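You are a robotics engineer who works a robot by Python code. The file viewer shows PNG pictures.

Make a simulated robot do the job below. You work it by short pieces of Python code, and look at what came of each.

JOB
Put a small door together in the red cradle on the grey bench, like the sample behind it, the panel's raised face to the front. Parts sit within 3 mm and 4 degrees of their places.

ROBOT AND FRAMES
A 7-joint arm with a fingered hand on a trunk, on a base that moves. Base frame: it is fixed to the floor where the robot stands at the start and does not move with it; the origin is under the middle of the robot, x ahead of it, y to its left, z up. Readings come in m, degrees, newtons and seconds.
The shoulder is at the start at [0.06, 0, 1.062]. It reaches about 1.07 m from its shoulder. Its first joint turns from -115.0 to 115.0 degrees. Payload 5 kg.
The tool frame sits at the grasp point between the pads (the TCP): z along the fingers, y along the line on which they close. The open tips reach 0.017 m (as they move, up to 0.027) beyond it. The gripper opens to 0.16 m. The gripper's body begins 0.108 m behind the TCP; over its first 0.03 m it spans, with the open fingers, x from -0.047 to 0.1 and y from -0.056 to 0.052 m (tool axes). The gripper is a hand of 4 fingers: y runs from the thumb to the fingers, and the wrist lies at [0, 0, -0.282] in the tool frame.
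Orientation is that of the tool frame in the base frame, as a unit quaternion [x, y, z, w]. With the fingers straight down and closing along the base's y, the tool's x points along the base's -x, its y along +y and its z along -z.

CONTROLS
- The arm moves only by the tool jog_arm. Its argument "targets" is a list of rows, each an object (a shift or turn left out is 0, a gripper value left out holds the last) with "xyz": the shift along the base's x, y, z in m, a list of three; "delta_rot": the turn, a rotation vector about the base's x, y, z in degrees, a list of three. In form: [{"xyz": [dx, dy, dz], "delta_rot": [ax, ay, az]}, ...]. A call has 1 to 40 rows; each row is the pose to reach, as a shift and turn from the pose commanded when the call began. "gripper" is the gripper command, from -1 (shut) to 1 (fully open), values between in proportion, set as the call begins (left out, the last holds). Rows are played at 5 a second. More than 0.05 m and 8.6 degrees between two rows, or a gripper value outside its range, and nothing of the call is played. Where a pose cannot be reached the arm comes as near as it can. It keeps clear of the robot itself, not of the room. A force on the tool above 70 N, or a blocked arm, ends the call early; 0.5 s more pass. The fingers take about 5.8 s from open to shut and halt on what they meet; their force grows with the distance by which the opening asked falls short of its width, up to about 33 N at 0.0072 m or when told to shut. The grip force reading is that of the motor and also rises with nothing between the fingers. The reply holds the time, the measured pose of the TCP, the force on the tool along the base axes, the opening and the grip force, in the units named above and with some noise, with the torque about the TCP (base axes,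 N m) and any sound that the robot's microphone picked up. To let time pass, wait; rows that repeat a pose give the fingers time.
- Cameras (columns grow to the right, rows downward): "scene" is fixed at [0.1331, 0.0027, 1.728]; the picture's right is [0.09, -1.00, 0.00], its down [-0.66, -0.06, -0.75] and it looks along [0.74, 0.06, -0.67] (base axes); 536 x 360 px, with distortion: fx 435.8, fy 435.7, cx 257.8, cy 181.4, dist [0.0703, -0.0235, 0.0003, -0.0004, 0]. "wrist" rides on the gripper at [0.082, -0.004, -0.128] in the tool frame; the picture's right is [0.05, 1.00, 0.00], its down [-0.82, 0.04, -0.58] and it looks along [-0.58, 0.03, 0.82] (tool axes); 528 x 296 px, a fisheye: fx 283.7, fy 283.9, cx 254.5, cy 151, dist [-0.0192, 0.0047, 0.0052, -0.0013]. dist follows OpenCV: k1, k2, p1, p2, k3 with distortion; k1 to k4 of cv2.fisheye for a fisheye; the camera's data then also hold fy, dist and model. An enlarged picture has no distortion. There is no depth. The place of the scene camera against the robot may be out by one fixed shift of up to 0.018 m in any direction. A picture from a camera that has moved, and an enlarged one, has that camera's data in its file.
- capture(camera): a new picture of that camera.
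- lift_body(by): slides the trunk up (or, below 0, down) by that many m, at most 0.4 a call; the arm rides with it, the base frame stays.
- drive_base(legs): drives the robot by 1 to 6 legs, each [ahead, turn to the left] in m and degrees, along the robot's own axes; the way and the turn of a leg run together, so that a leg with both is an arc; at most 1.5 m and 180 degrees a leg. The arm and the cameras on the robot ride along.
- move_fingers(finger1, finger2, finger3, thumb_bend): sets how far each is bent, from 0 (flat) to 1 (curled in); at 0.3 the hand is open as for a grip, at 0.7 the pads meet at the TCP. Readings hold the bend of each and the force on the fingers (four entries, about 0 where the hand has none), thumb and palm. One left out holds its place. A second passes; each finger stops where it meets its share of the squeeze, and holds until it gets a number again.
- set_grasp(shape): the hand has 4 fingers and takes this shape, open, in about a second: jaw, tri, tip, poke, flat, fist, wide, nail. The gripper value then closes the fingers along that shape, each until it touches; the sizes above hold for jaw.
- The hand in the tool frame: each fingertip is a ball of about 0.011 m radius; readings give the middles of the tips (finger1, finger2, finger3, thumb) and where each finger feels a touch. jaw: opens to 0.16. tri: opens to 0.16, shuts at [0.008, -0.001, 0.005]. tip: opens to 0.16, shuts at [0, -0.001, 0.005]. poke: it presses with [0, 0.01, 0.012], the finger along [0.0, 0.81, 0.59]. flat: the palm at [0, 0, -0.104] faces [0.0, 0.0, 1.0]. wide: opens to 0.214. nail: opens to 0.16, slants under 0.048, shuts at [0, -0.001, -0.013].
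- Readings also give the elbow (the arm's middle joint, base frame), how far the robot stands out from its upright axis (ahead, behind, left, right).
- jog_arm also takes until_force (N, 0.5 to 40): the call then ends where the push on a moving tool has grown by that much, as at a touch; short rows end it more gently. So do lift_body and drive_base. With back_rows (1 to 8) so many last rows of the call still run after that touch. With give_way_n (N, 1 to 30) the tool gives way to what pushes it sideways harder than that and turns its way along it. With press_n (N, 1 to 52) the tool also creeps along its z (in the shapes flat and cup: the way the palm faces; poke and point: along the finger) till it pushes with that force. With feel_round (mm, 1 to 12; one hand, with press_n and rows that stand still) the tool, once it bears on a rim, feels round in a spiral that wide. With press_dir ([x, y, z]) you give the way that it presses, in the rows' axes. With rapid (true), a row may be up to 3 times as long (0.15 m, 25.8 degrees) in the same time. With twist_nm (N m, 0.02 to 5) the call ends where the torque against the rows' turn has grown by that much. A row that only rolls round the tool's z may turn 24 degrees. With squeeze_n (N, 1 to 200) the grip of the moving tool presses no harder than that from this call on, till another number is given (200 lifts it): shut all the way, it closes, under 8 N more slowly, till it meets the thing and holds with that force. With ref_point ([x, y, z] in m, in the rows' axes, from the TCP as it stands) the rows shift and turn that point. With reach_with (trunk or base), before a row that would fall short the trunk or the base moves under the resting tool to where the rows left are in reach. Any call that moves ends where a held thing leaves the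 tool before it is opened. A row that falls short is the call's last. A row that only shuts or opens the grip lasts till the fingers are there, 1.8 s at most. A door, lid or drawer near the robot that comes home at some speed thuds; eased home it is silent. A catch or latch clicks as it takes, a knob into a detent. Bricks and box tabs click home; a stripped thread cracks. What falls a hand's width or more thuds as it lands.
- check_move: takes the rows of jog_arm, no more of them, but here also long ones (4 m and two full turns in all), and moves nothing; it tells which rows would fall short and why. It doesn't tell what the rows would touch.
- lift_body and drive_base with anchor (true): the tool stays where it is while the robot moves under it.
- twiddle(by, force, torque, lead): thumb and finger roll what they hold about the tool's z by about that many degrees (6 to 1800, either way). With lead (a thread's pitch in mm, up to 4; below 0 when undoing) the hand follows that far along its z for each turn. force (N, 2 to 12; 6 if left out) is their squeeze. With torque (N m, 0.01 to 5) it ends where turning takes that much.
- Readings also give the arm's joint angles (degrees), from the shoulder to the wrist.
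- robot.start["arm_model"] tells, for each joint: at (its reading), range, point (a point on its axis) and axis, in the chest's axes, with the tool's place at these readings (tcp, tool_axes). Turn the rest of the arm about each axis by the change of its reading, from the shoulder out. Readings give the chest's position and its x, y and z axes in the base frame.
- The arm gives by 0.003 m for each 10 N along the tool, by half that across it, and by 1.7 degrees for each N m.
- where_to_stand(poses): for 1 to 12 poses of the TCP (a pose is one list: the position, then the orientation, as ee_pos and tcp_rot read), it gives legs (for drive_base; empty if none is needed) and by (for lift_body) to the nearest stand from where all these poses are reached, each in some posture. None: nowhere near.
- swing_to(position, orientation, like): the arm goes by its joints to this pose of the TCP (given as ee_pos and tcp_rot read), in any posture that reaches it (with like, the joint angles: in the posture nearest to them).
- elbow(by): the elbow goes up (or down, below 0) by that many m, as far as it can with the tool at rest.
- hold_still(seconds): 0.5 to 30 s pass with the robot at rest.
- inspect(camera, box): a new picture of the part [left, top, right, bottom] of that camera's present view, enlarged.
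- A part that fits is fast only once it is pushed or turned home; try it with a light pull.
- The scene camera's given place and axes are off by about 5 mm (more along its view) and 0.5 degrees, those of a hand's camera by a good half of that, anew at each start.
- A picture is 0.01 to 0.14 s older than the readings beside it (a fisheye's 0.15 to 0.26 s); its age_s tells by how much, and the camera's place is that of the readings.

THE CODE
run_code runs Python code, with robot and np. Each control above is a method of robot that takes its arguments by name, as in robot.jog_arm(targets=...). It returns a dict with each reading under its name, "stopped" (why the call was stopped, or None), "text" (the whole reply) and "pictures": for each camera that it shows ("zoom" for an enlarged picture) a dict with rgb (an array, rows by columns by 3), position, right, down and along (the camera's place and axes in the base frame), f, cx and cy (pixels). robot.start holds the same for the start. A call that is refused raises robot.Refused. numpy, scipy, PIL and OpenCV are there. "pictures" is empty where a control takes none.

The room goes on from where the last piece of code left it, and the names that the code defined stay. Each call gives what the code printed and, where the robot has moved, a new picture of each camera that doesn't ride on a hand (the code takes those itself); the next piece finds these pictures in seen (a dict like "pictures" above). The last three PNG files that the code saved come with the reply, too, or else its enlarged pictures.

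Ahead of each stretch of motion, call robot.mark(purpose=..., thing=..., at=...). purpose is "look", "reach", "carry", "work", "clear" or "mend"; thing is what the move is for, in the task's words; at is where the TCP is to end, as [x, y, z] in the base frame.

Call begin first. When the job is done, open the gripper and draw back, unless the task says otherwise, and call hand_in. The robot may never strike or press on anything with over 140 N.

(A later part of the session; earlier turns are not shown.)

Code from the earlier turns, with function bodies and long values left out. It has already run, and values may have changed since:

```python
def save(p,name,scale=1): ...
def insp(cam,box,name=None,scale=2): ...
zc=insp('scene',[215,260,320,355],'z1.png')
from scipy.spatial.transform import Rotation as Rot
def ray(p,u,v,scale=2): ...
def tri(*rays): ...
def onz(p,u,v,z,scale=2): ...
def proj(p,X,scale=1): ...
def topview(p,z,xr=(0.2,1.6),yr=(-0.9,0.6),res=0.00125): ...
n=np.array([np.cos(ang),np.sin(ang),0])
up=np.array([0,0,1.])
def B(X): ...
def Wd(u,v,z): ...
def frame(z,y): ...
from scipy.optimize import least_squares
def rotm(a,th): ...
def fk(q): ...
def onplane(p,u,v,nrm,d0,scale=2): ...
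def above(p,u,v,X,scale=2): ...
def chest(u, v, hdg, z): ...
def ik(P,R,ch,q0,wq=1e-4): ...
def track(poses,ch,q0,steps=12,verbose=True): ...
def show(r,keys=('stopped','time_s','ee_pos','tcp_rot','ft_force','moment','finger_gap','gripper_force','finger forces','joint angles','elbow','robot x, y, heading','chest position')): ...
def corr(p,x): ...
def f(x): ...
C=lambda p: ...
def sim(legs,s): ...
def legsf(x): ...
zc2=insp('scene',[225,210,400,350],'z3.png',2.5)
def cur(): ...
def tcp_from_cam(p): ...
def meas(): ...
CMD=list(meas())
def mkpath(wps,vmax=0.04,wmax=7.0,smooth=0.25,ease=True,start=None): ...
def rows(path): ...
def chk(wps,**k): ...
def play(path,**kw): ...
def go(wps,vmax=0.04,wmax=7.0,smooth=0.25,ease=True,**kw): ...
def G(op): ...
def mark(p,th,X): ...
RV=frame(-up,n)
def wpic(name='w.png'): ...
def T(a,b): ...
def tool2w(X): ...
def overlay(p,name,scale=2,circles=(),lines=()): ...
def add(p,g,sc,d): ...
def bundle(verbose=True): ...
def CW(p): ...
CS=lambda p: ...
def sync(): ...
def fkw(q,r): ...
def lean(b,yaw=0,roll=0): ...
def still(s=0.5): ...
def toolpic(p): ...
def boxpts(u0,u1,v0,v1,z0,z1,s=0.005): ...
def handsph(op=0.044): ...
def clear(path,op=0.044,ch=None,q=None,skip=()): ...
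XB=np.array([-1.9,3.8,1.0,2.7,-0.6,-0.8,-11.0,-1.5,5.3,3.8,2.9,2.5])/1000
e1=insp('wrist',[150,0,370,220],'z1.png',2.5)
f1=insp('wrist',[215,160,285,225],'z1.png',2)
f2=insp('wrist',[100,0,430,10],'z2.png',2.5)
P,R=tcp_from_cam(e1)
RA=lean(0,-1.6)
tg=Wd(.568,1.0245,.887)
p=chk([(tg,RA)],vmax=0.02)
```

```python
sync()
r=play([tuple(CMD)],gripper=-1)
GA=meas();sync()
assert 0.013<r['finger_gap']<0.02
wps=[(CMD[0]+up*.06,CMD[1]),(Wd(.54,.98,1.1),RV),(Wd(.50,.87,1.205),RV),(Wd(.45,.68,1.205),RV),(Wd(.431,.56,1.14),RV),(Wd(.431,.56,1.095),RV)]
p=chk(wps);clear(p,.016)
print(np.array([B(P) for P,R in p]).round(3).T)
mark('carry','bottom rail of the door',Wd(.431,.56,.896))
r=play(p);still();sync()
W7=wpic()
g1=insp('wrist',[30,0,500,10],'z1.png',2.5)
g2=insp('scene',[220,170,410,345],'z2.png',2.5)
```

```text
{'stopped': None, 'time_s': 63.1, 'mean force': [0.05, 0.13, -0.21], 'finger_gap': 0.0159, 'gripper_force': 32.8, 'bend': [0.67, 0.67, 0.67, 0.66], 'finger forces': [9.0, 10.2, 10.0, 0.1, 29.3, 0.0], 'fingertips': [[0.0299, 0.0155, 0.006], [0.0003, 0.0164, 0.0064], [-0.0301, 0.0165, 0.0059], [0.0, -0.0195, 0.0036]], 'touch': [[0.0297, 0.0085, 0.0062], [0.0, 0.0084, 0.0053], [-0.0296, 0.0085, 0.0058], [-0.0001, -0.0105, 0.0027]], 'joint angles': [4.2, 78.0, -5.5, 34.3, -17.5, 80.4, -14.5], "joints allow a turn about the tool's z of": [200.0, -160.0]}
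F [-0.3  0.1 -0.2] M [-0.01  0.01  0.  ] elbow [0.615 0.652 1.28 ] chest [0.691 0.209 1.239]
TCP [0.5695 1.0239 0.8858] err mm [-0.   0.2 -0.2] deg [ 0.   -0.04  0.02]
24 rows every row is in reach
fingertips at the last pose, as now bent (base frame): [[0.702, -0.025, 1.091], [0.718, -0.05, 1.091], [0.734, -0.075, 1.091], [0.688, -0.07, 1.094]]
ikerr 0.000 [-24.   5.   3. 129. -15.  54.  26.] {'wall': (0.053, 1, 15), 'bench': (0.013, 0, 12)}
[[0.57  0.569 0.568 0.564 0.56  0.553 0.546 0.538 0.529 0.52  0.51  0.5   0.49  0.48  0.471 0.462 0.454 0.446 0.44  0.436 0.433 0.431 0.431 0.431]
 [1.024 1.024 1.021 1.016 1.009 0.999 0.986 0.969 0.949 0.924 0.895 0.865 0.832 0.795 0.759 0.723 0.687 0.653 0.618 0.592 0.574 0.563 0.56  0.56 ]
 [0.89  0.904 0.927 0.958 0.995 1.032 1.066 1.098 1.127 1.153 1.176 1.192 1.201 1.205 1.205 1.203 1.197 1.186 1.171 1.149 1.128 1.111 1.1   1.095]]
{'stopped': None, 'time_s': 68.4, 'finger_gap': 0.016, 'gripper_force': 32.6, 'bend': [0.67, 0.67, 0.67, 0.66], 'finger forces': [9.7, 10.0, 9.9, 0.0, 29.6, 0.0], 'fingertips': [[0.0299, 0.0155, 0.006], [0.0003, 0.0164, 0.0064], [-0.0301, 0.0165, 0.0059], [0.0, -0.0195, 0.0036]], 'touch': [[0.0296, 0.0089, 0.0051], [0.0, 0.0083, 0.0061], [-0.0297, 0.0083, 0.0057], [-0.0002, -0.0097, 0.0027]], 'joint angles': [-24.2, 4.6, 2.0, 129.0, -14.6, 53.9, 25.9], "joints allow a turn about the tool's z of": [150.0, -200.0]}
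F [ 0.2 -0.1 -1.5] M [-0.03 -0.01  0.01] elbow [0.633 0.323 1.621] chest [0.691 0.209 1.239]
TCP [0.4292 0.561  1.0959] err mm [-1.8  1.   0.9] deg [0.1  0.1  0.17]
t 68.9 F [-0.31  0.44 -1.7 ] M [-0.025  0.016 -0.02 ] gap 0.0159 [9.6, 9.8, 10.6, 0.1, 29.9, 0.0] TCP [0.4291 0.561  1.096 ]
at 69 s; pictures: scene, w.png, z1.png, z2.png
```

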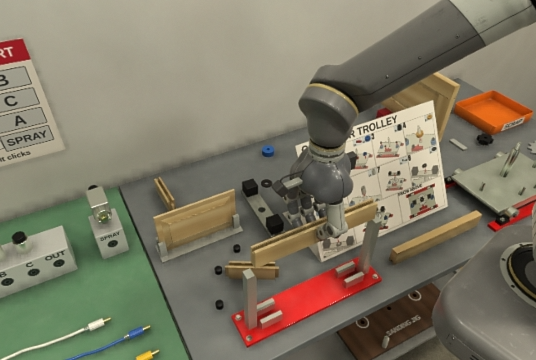

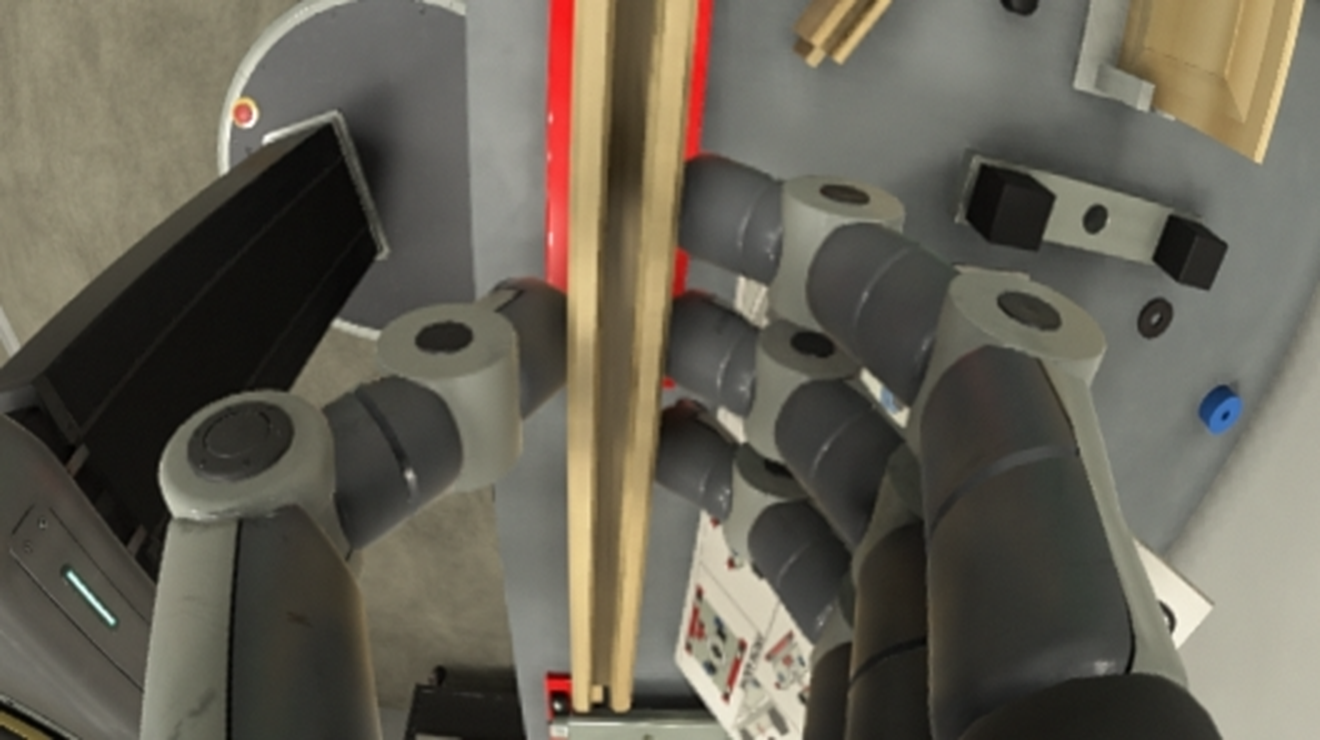

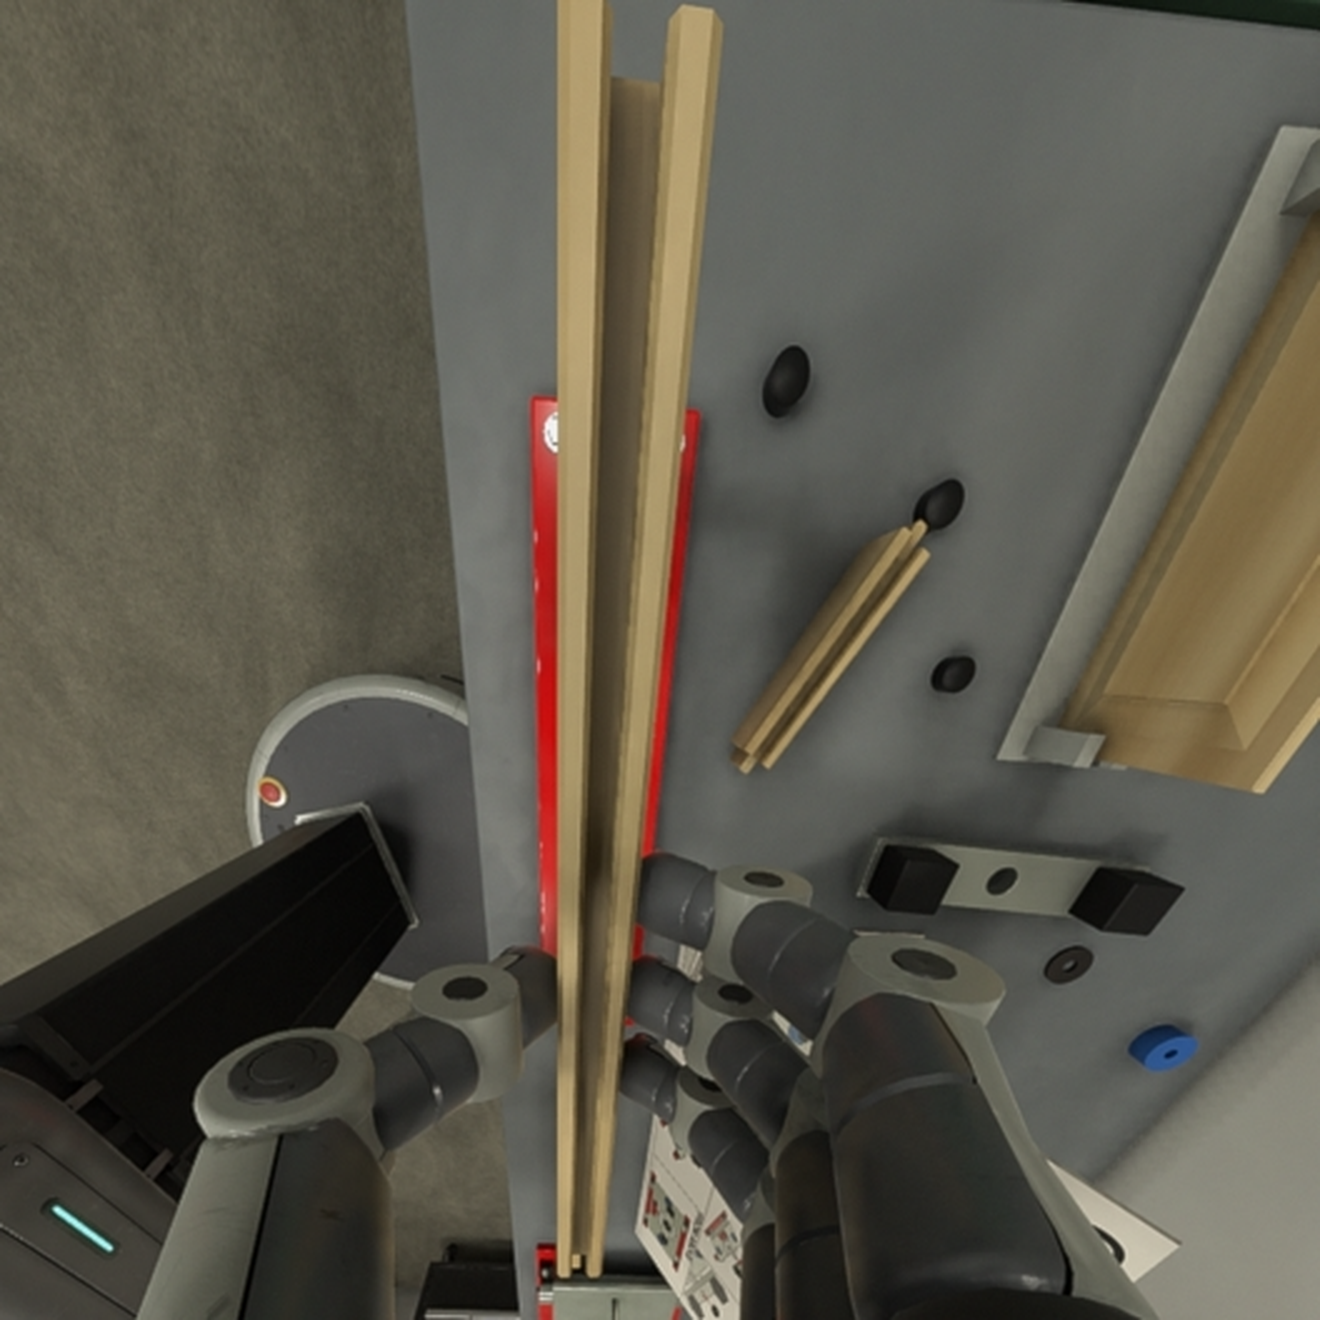

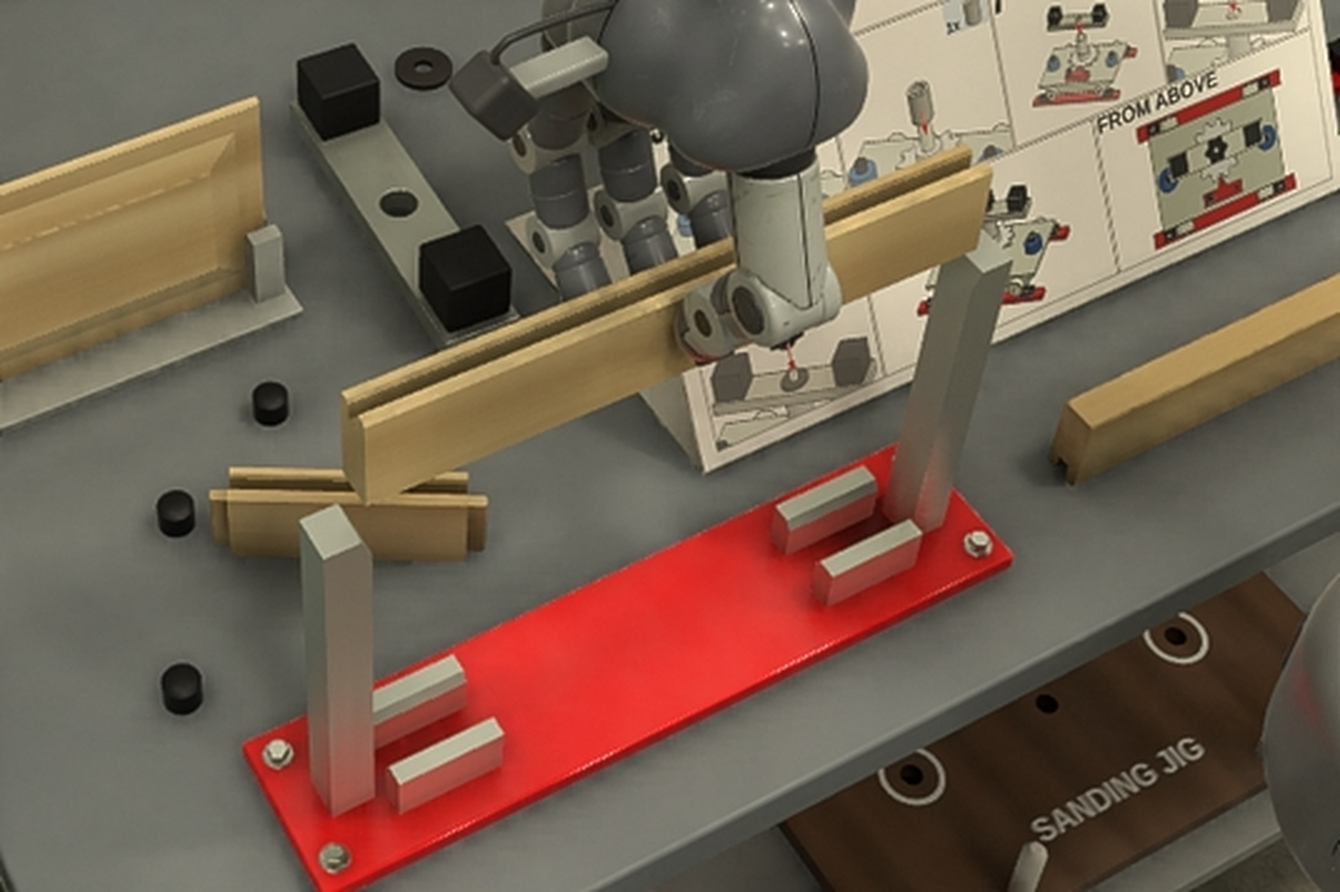

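```python
g3=insp('scene',[225,235,285,290],'z1.png',2.5)
g4=insp('scene',[345,190,405,245],'z2.png',2.5)
g5=insp('wrist',[210,245,270,296],'z3.png',2)
```

```text
at 69 s; pictures: z1.png, z2.png, z3.png
```

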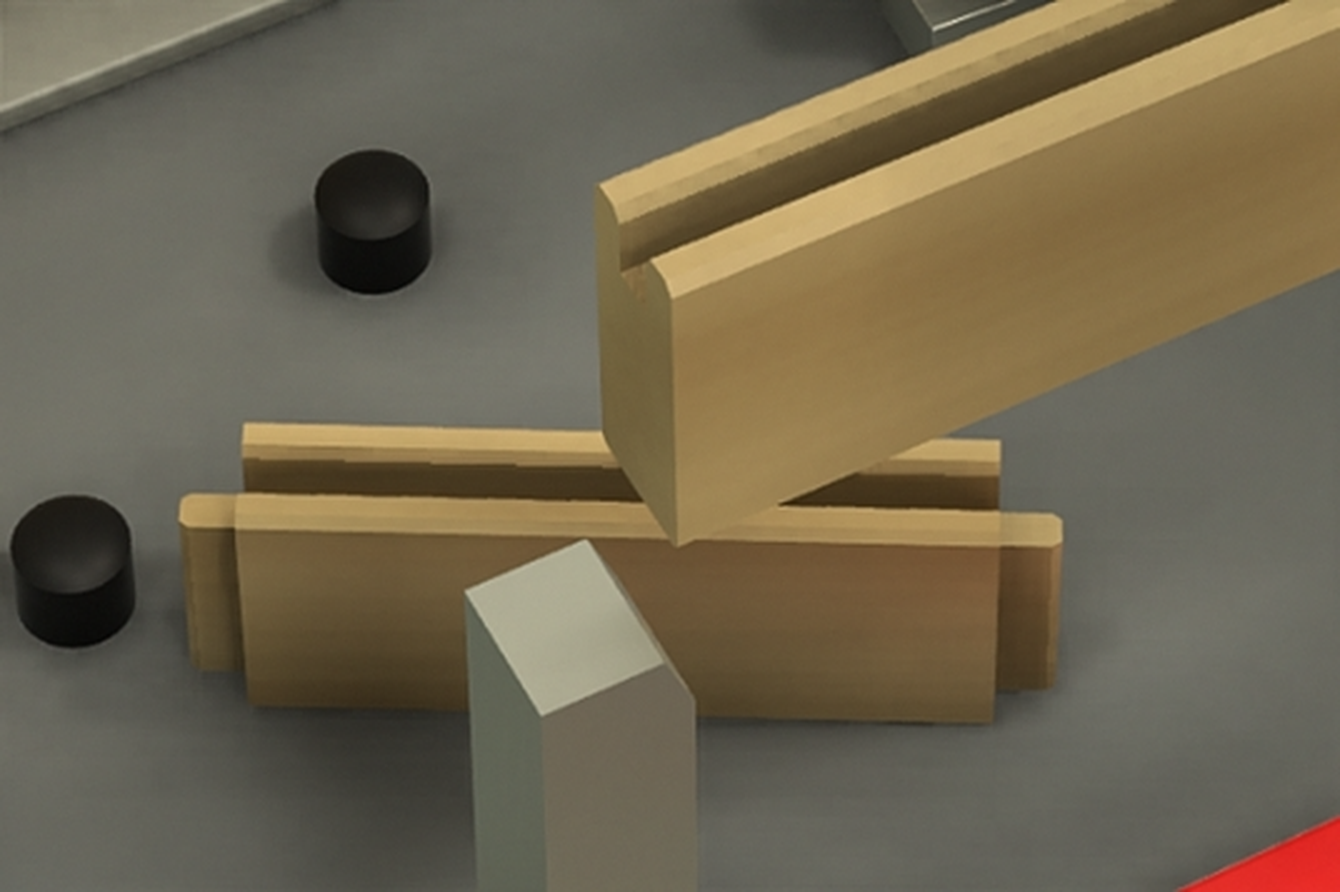

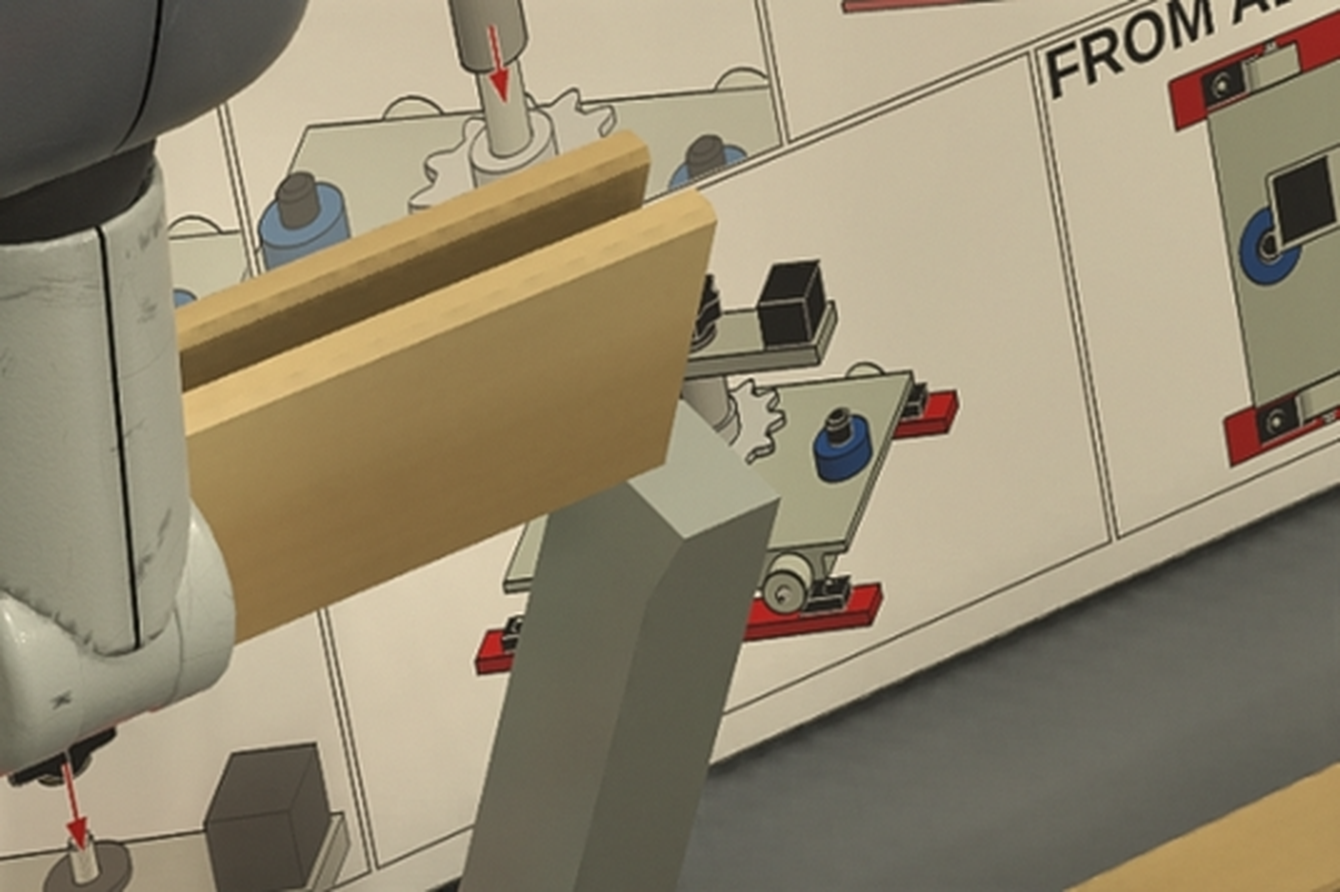

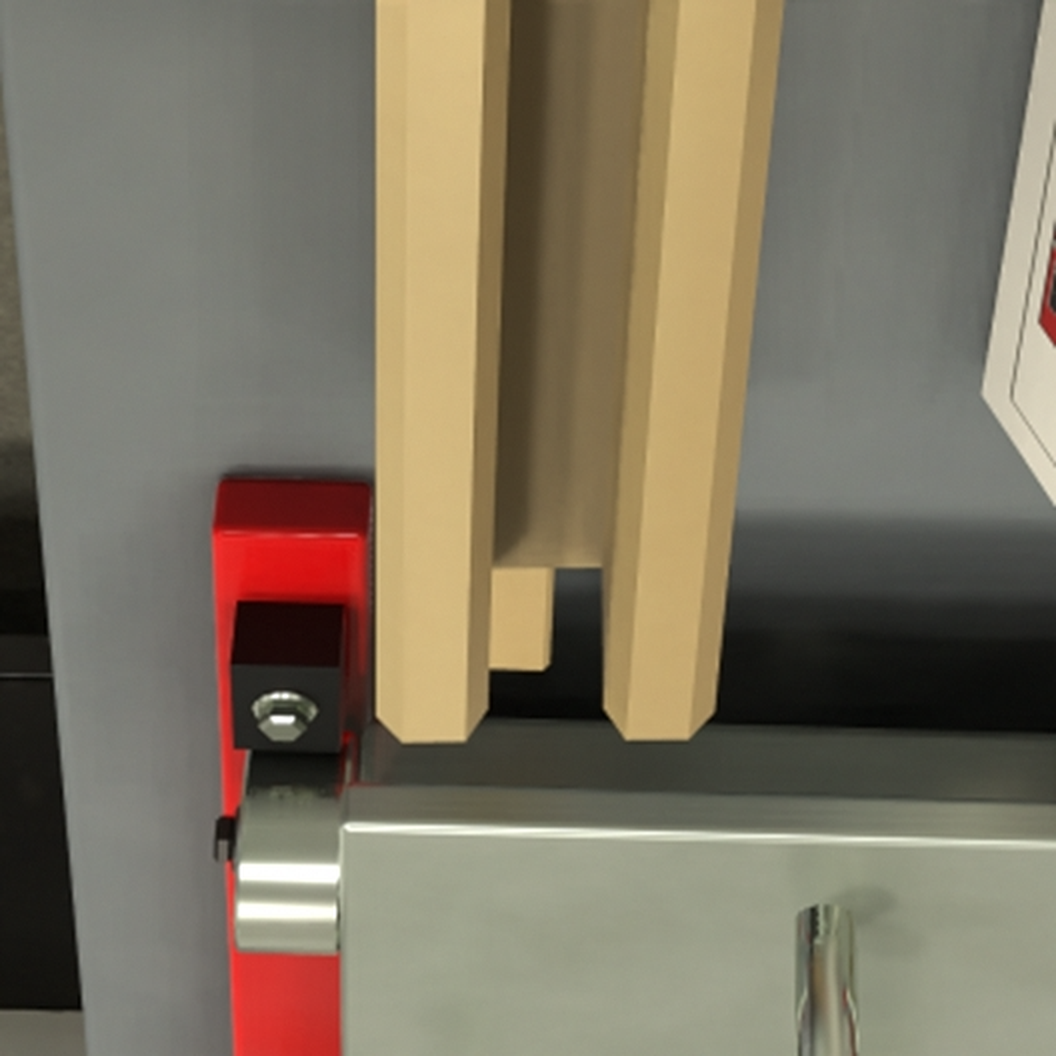

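```python
g6=insp('wrist',[100,0,420,10],'z1.png',2.5)
g7=insp('wrist',[190,0,320,130],'z2.png',2)
```

```text
at 69 s; pictures: z1.png, z2.png
```

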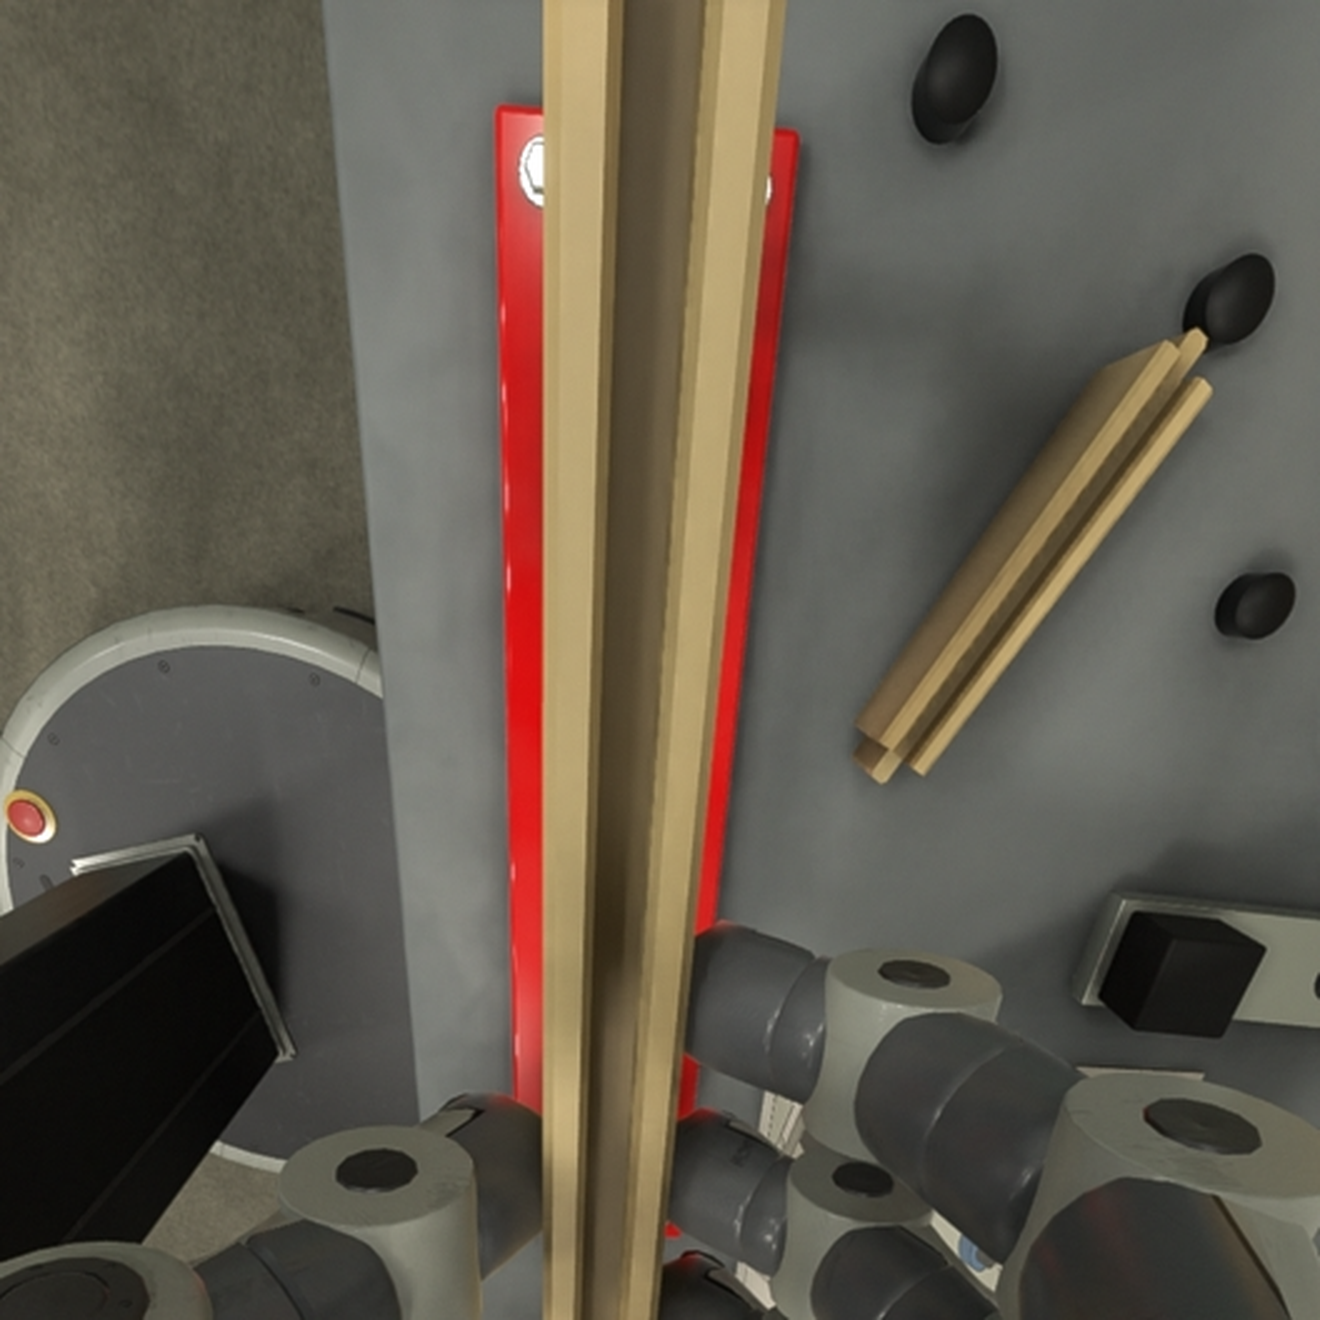

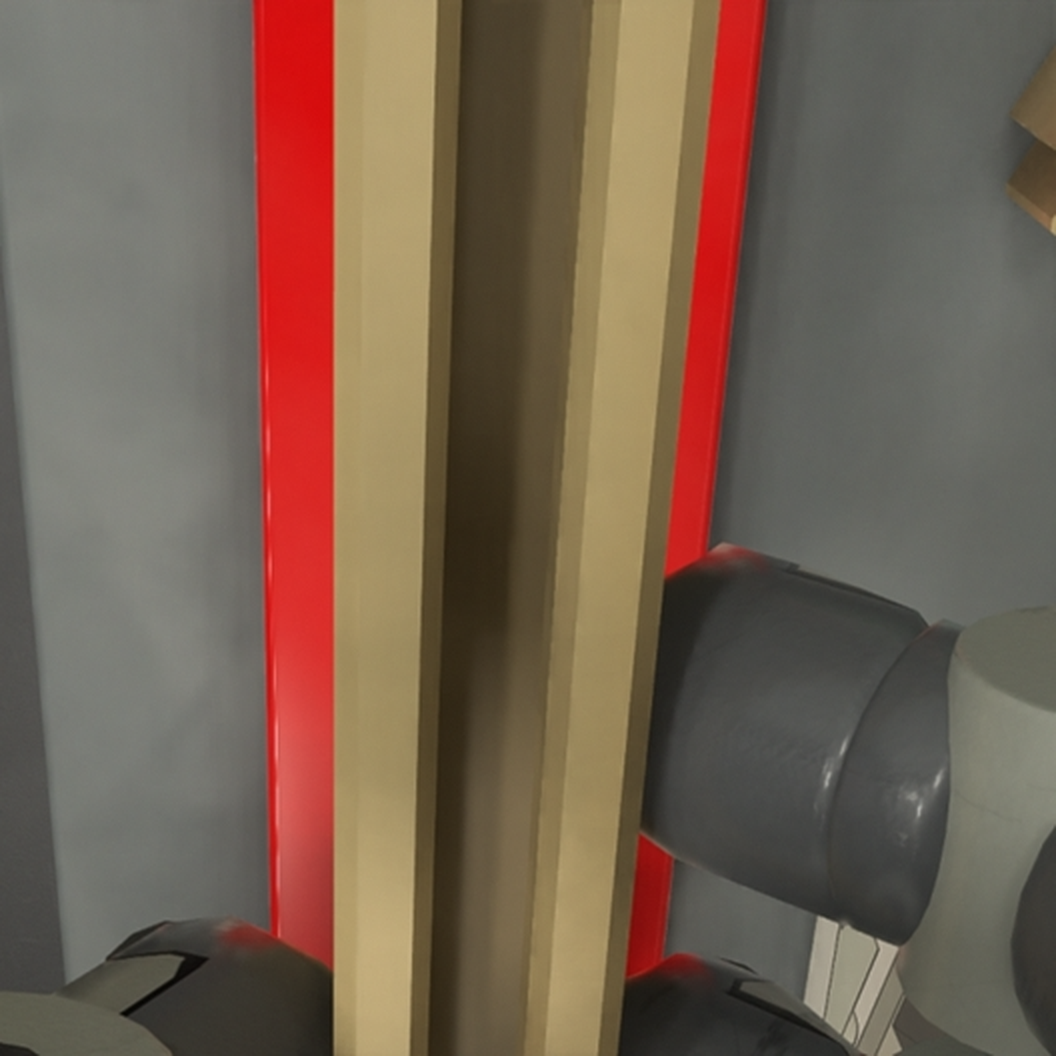

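```python
CO=np.array([.431,.5585,.868])   # cradle origin, bench coordinates, for the scene camera
def Cr(u,v,z): return Wd(*(CO+np.array([u,v,z])))
def cobs(g):
    pi,H,jo,ji,jv,jh=g
    return [((-pi-.02,.01,H),g3,(466,591),2.5),((-pi-.004,.01,H),g3,(587,540),2.5),((-pi-.004,-.01,H),g3,(666,662),2.5),((-pi-.02,-.01,H),g3,(542,715),2.5),
    ((pi+.004,-.01,H),g4,(685,539),2.5),((pi+.02,-.01,H),g4,(780,499),2.5),
    ((-pi-.02,-.01,0),zc,(394,527),2),((-pi,-.01,0),zc,(455,499),2),((-jo,-jv,jh),zc,(494,478),2),((-ji,-jv,jh),zc,(649,405),2),((-ji,jv,jh),zc,(573,287),2),((-jo,-jv,0),zc,(494,522),2),((-ji,-jv,0),zc,(646,449),2),
    ((jo,-jv,jh),zc2,(1001,411),2.5),((ji,-jv,jh),zc2,(889,465),2.5),((ji,jv,jh),zc2,(817,376),2.5),((jo,jv,jh),zc2,(928,326),2.5),((pi+.02,-.01,0),zc2,(1030,401),2.5)]
g0=np.array([.1405,.181,.135,.085,.022,.024])
def f(x):
    r=[]
    for X,p,uv,sc in cobs(g0+x[6:]):
        o,d=ray(corr(p,x[:6]),*uv,sc);r+=list(np.cross(Cr(*X)-o,d)/0.0002)
    return np.r_[r,(x[:3]-XB[6:9])/0.004,(x[3:6]-XB[9:12])/0.004,x[6:]/0.0007]
sol=least_squares(f,np.r_[XB[6:12],np.zeros(6)]);XC=sol.x[:6];GC=g0+sol.x[6:];print(XC*1000,GC,np.abs(sol.fun).max())
CC=lambda p:corr(p,XC)
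def sc_v(p,u,v,vv,scale=2.5): return B(onplane(CC(p),u,v,n,CO[1]+vv,scale))-CO
# wrist: plate and rail
for z in (0.862,0.865):
    X=B(np.array([onz(CW(g6),*q,z,2.5) for q in((495,106),(801,131))]+[onz(CW(g7),*q,z) for q in((254,0),(768,0),(271,920),(667,935))]));print(z,X[:,0],'mid',(X[::2,1]+X[1::2,1])/2,'w',X[1::2,1]-X[::2,1])
for z in (1.1075,1.109):
    X=B(np.array([onz(CW(g1),*q,z,2.5) for q in((557,5),(723,26))]+[onz(CW(g7),*q,z) for q in((334,0),(721,0))]+[onz(CW(g5),*q,z) for q in((377,716),(717,710))]));print(z,X[:,0],'mid',(X[::2,1]+X[1::2,1])/2,'w',X[1::2,1]-X[::2,1])
for vv in(-.0095,-.008):
    print('scene',sc_v(g3,678,545,vv),sc_v(g3,673,298,vv),sc_v(g4,665,464,vv),sc_v(g4,716,222,vv))
```

```text
[-14.5476   1.1262   4.1272   3.6304  -1.1542  -0.7156] [0.1407 0.1805 0.1347 0.085  0.0219 0.0237] 4.168487671352139
0.862 [0.2508 0.2506 0.3769 0.3724 0.5367 0.5356] mid [0.5594 0.5596 0.5597] w [0.0801 0.08   0.0803]
0.865 [0.2517 0.2515 0.3767 0.3722 0.5352 0.534 ] mid [0.5594 0.5596 0.5597] w [0.0795 0.0793 0.0796]
1.1075 [0.2877 0.2878 0.3579 0.3568 0.5676 0.5659] mid [0.5608 0.5609 0.5611] w [0.0194 0.0193 0.0189]
1.109 [0.2885 0.2886 0.3578 0.3567 0.5648 0.5631] mid [0.5608 0.5609 0.561 ] w [0.0192 0.019  0.0187]
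scene [-0.1425 -0.0095  0.2008] [-0.1427 -0.0095  0.2453] [ 0.138  -0.0095  0.1975] [ 0.1363 -0.0095  0.2419]
scene [-0.1417 -0.008   0.1986] [-0.142  -0.008   0.2432] [ 0.1397 -0.008   0.1952] [ 0.138  -0.008   0.2398]
at 69 s; pictures: none, as the robot has not moved
```

```python
sync();P0=CMD[0].copy();R1=Rot.from_rotvec(n*np.radians(-0.65))*CMD[1]
P1=P0+Wd(.0015,-.0014,-.012)
path=[(P0+(P1-P0)*.5,R1),(P1,R1)]+[(P1-up*d,R1) for d in np.linspace(0,.155,32)[1:]]
r=play(path,until_force=10);still()
h1=insp('wrist',[30,0,500,10],'z1.png',2.5)
h2=insp('scene',[220,190,410,350],'z2.png',2.5)
h3=insp('wrist',[195,190,295,296],'z3.png',2.5)
```

```text
{'stopped': None, 'time_s': 75.9, 'finger_gap': 0.0156, 'gripper_force': 33.5, 'bend': [0.68, 0.68, 0.68, 0.66], 'finger forces': [9.0, 10.7, 10.1, 0.0, 29.9, 0.1], 'fingertips': [[0.0299, 0.0155, 0.006], [0.0003, 0.0164, 0.0064], [-0.0301, 0.0165, 0.0059], [0.0, -0.0195, 0.0036]], 'touch': [[0.0301, 0.0079, 0.0045], [-0.0004, 0.0077, 0.0055], [-0.0296, 0.008, 0.0055], [-0.0002, -0.0113, 0.0042]], 'joint angles': [-24.9, 26.8, 1.3, 133.0, -8.4, 23.8, 36.1], "joints allow a turn about the tool's z of": [240.0, -250.0]}
F [ 1.4  0.1 -1.9] M [-0.01  0.03  0.02] elbow [0.544 0.43  1.569] chest [0.691 0.209 1.239]
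TCP [0.4323 0.5594 0.9288] err mm [ 1.7 -0.1 -0.2] deg [-0.27  0.11  0.06]
t 76.4 F [ 0.37 -0.35 -0.2 ] M [-0.025  0.016  0.02 ] gap 0.0156 [9.3, 10.8, 10.0, 0.0, 29.8, 0.0] TCP [0.4323 0.5594 0.9287]
at 76 s; pictures: scene, z1.png, z2.png, z3.png
```

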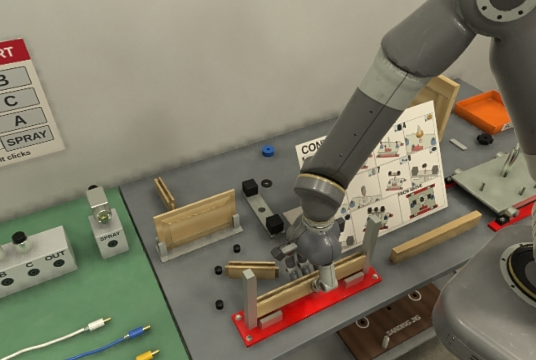

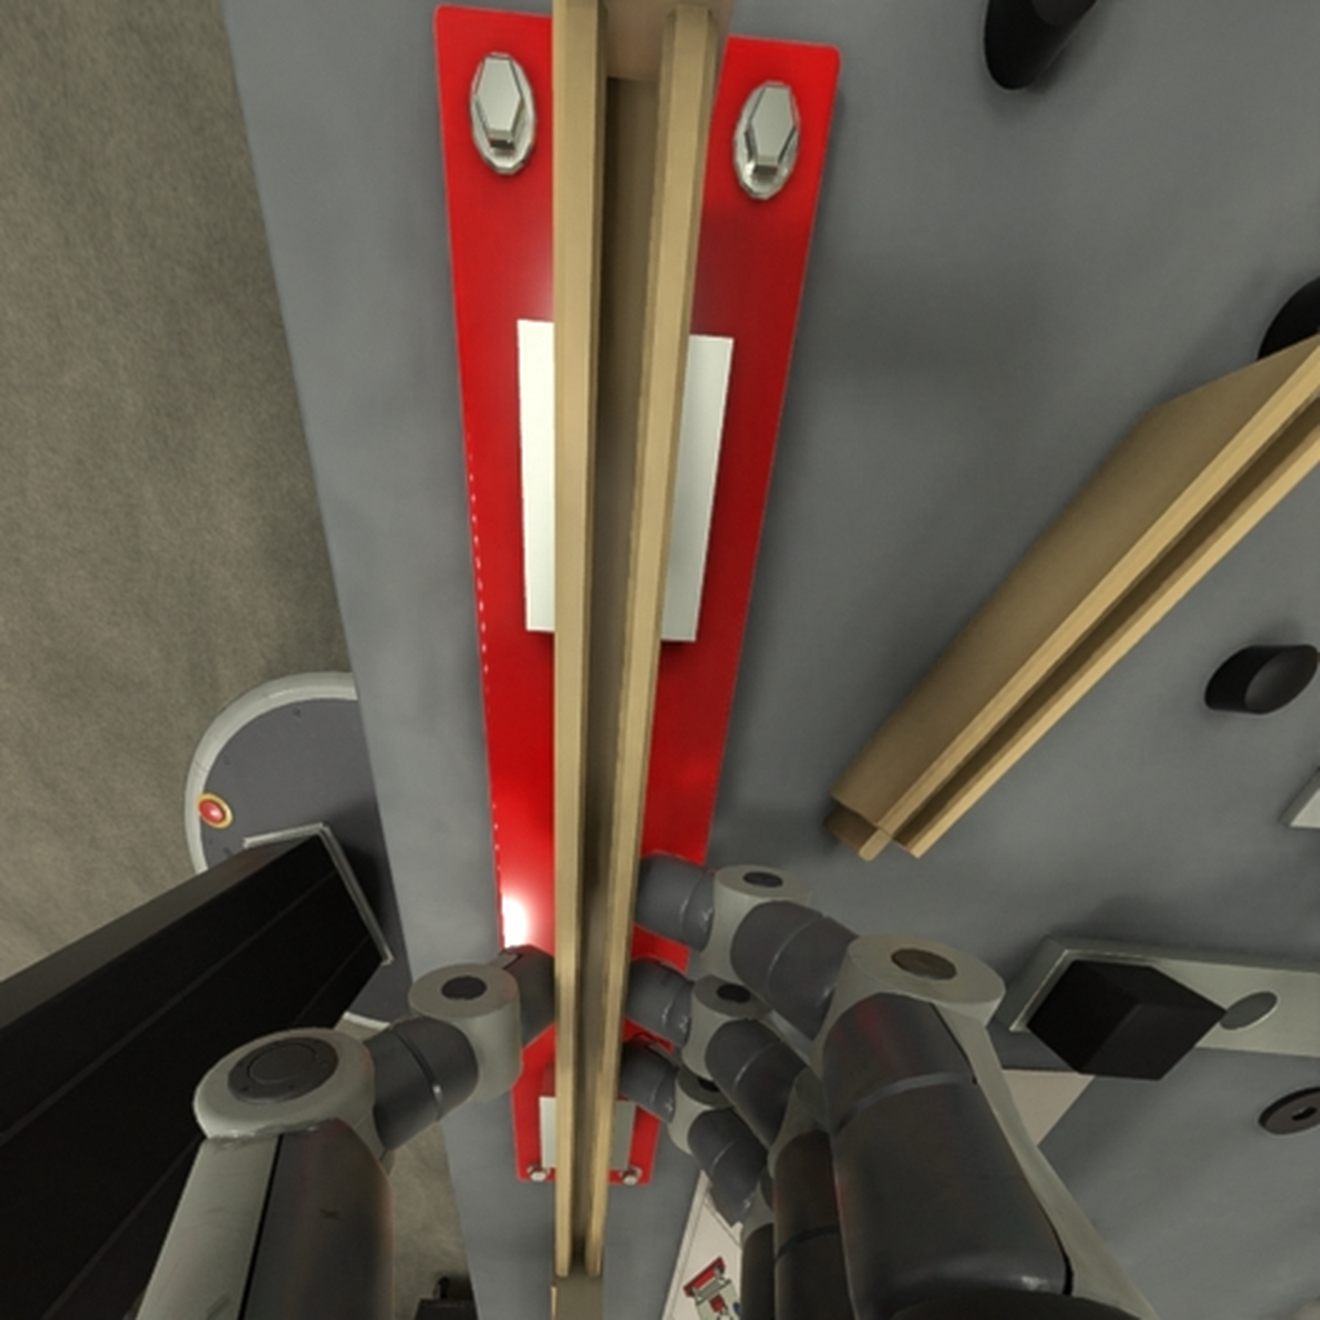

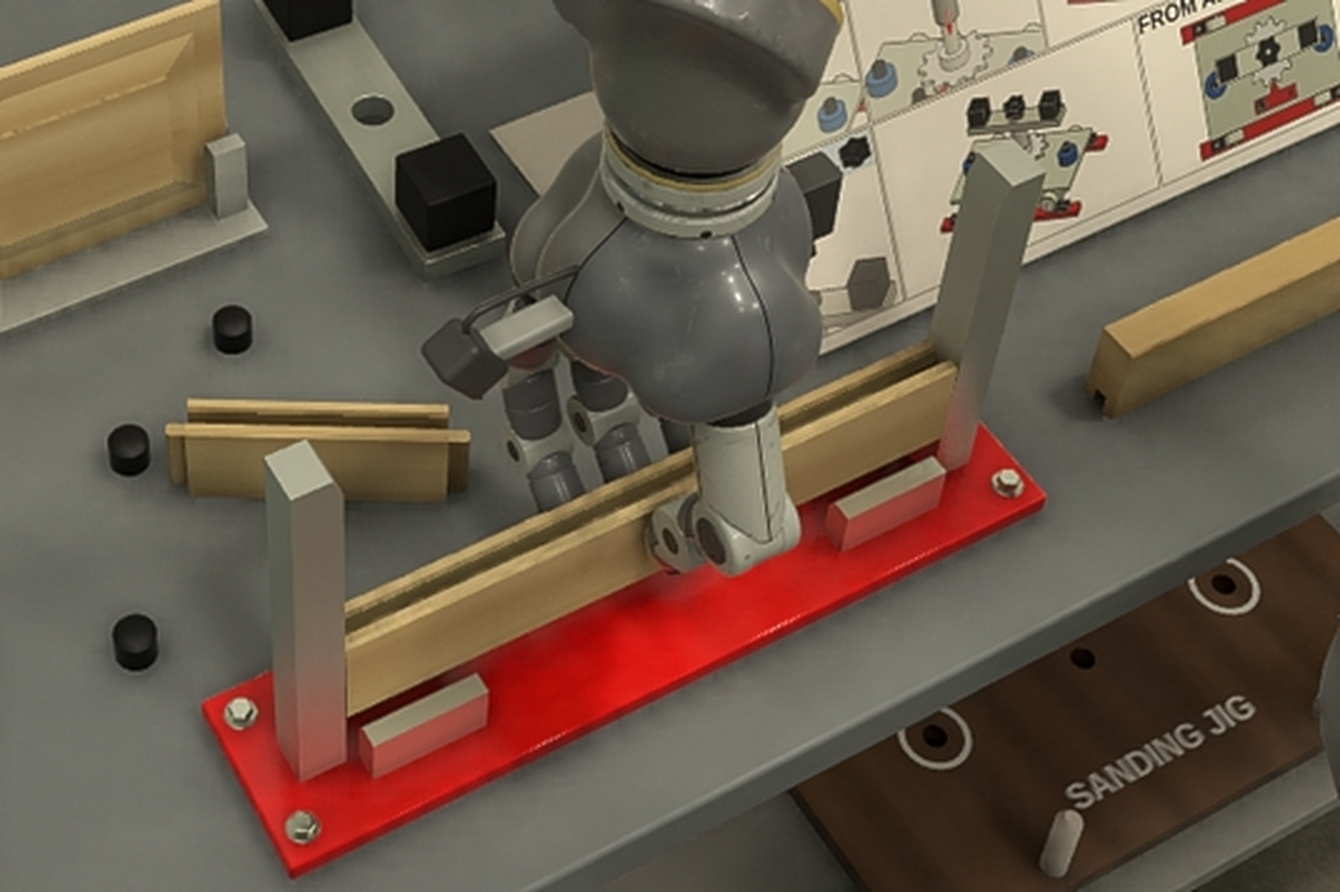

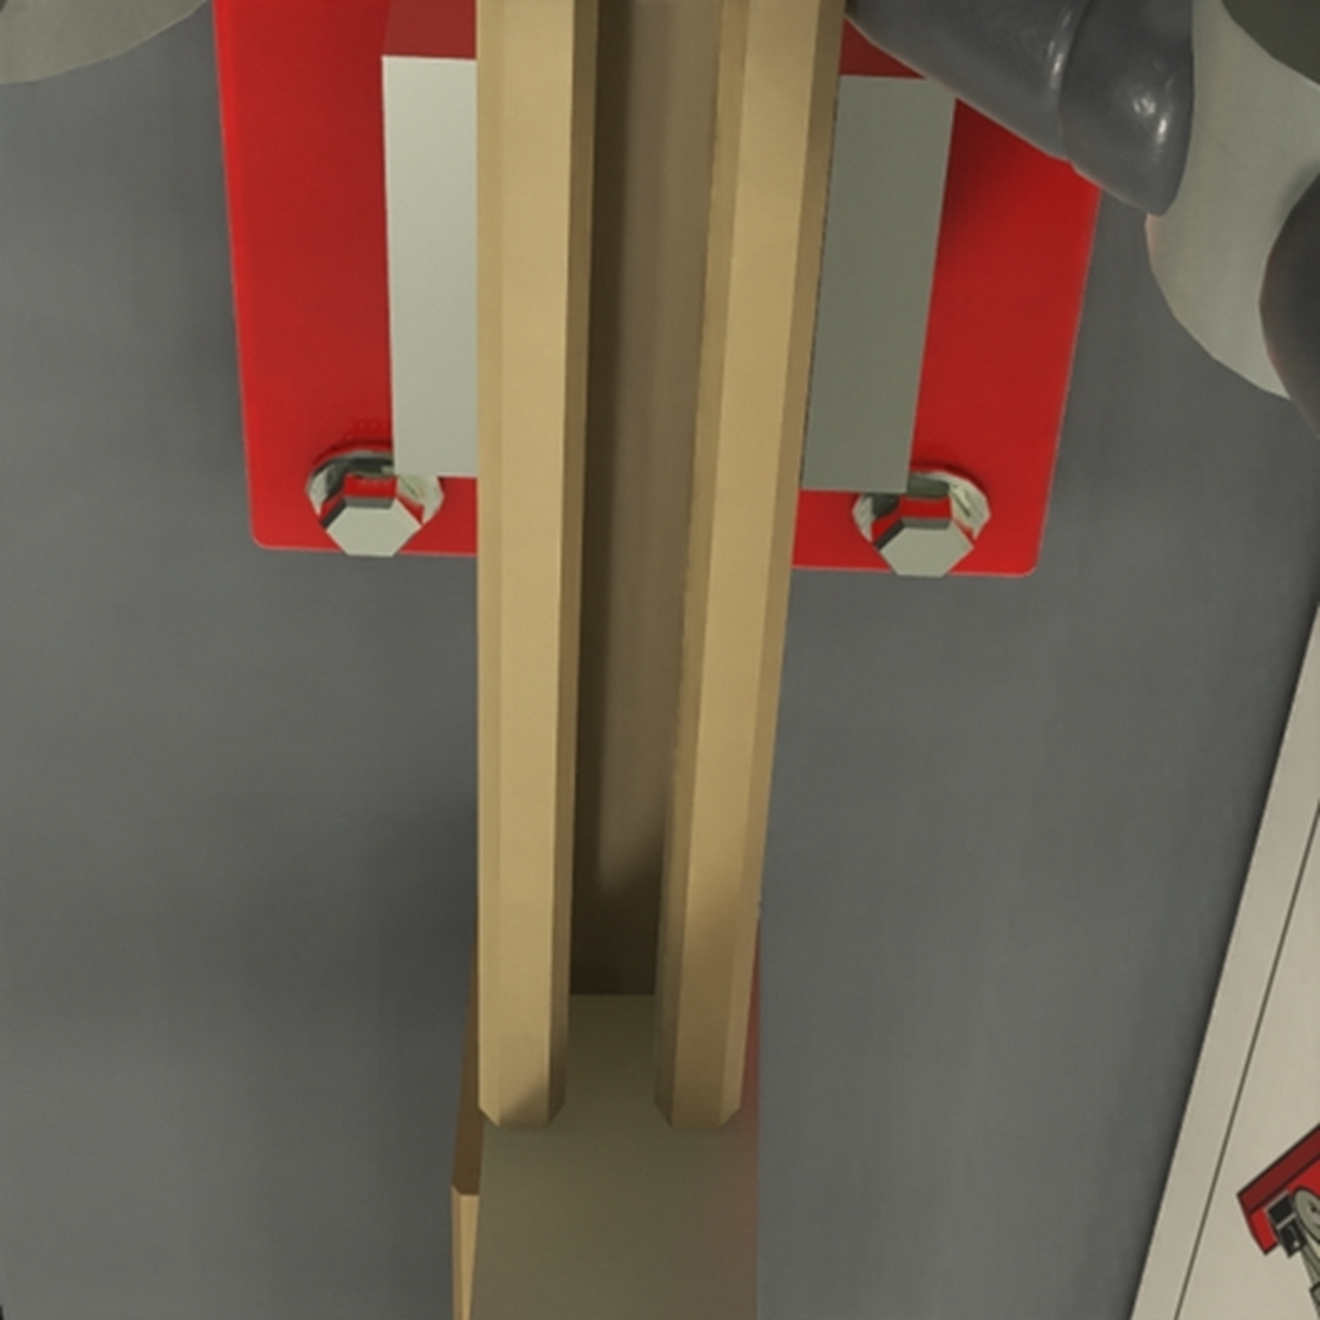

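```python
P1=CMD[0]+n*0.0008;R1=CMD[1]
path=[(P1-up*d,R1) for d in np.arange(0.003,.043,.003)]
r=play(path,until_force=12);still()
h4=insp('wrist',[30,0,500,10],'z1.png',2.5)
h5=insp('scene',[220,190,410,350],'z2.png',2.5)
h6=insp('wrist',[195,190,295,296],'z3.png',2.5)
```

```text
{'stopped': "stopped in row 14: the force on the tool changed by as much as was asked; the commanded pose now lies on the row's line, as far along as the tool got", 'time_s': 79.7, 'finger_gap': 0.0156, 'gripper_force': 33.1, 'bend': [0.68, 0.68, 0.68, 0.65], 'finger forces': [8.5, 11.1, 10.2, 0.1, 29.2, 0.0], 'fingertips': [[0.03, 0.0149, 0.0044], [0.0001, 0.0151, 0.0047], [-0.0301, 0.0154, 0.0044], [-0.0001, -0.0207, 0.004]], 'touch': [[0.0294, 0.0059, 0.0053], [0.0, 0.0071, 0.0053], [-0.0308, 0.0064, 0.0052], [-0.0001, -0.0125, 0.0045]], 'joint angles': [-25.2, 32.0, 0.9, 132.2, -7.3, 18.6, 37.4], "joints allow a turn about the tool's z of": [220.0, -260.0], 'stopped in row 14': "the force on the tool changed by as much as was asked; the commanded pose now lies on the row's line, as far along as the tool got"}
F [1.1 0.2 1.1] M [0.02 0.06 0.06] elbow [0.525 0.452 1.547] chest [0.691 0.209 1.239]
TCP [0.4306 0.5604 0.896 ] err mm [0.  0.  8.9] deg [-0.15  0.2   0.15]
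t 80.2 F [2.92 2.52 0.5 ] M [-0.025  0.016  0.04 ] gap 0.0155 [8.7, 11.2, 10.6, 0.0, 28.5, 0.0] TCP [0.4306 0.5603 0.8959]
at 80 s; pictures: scene, z1.png, z2.png, z3.png
```

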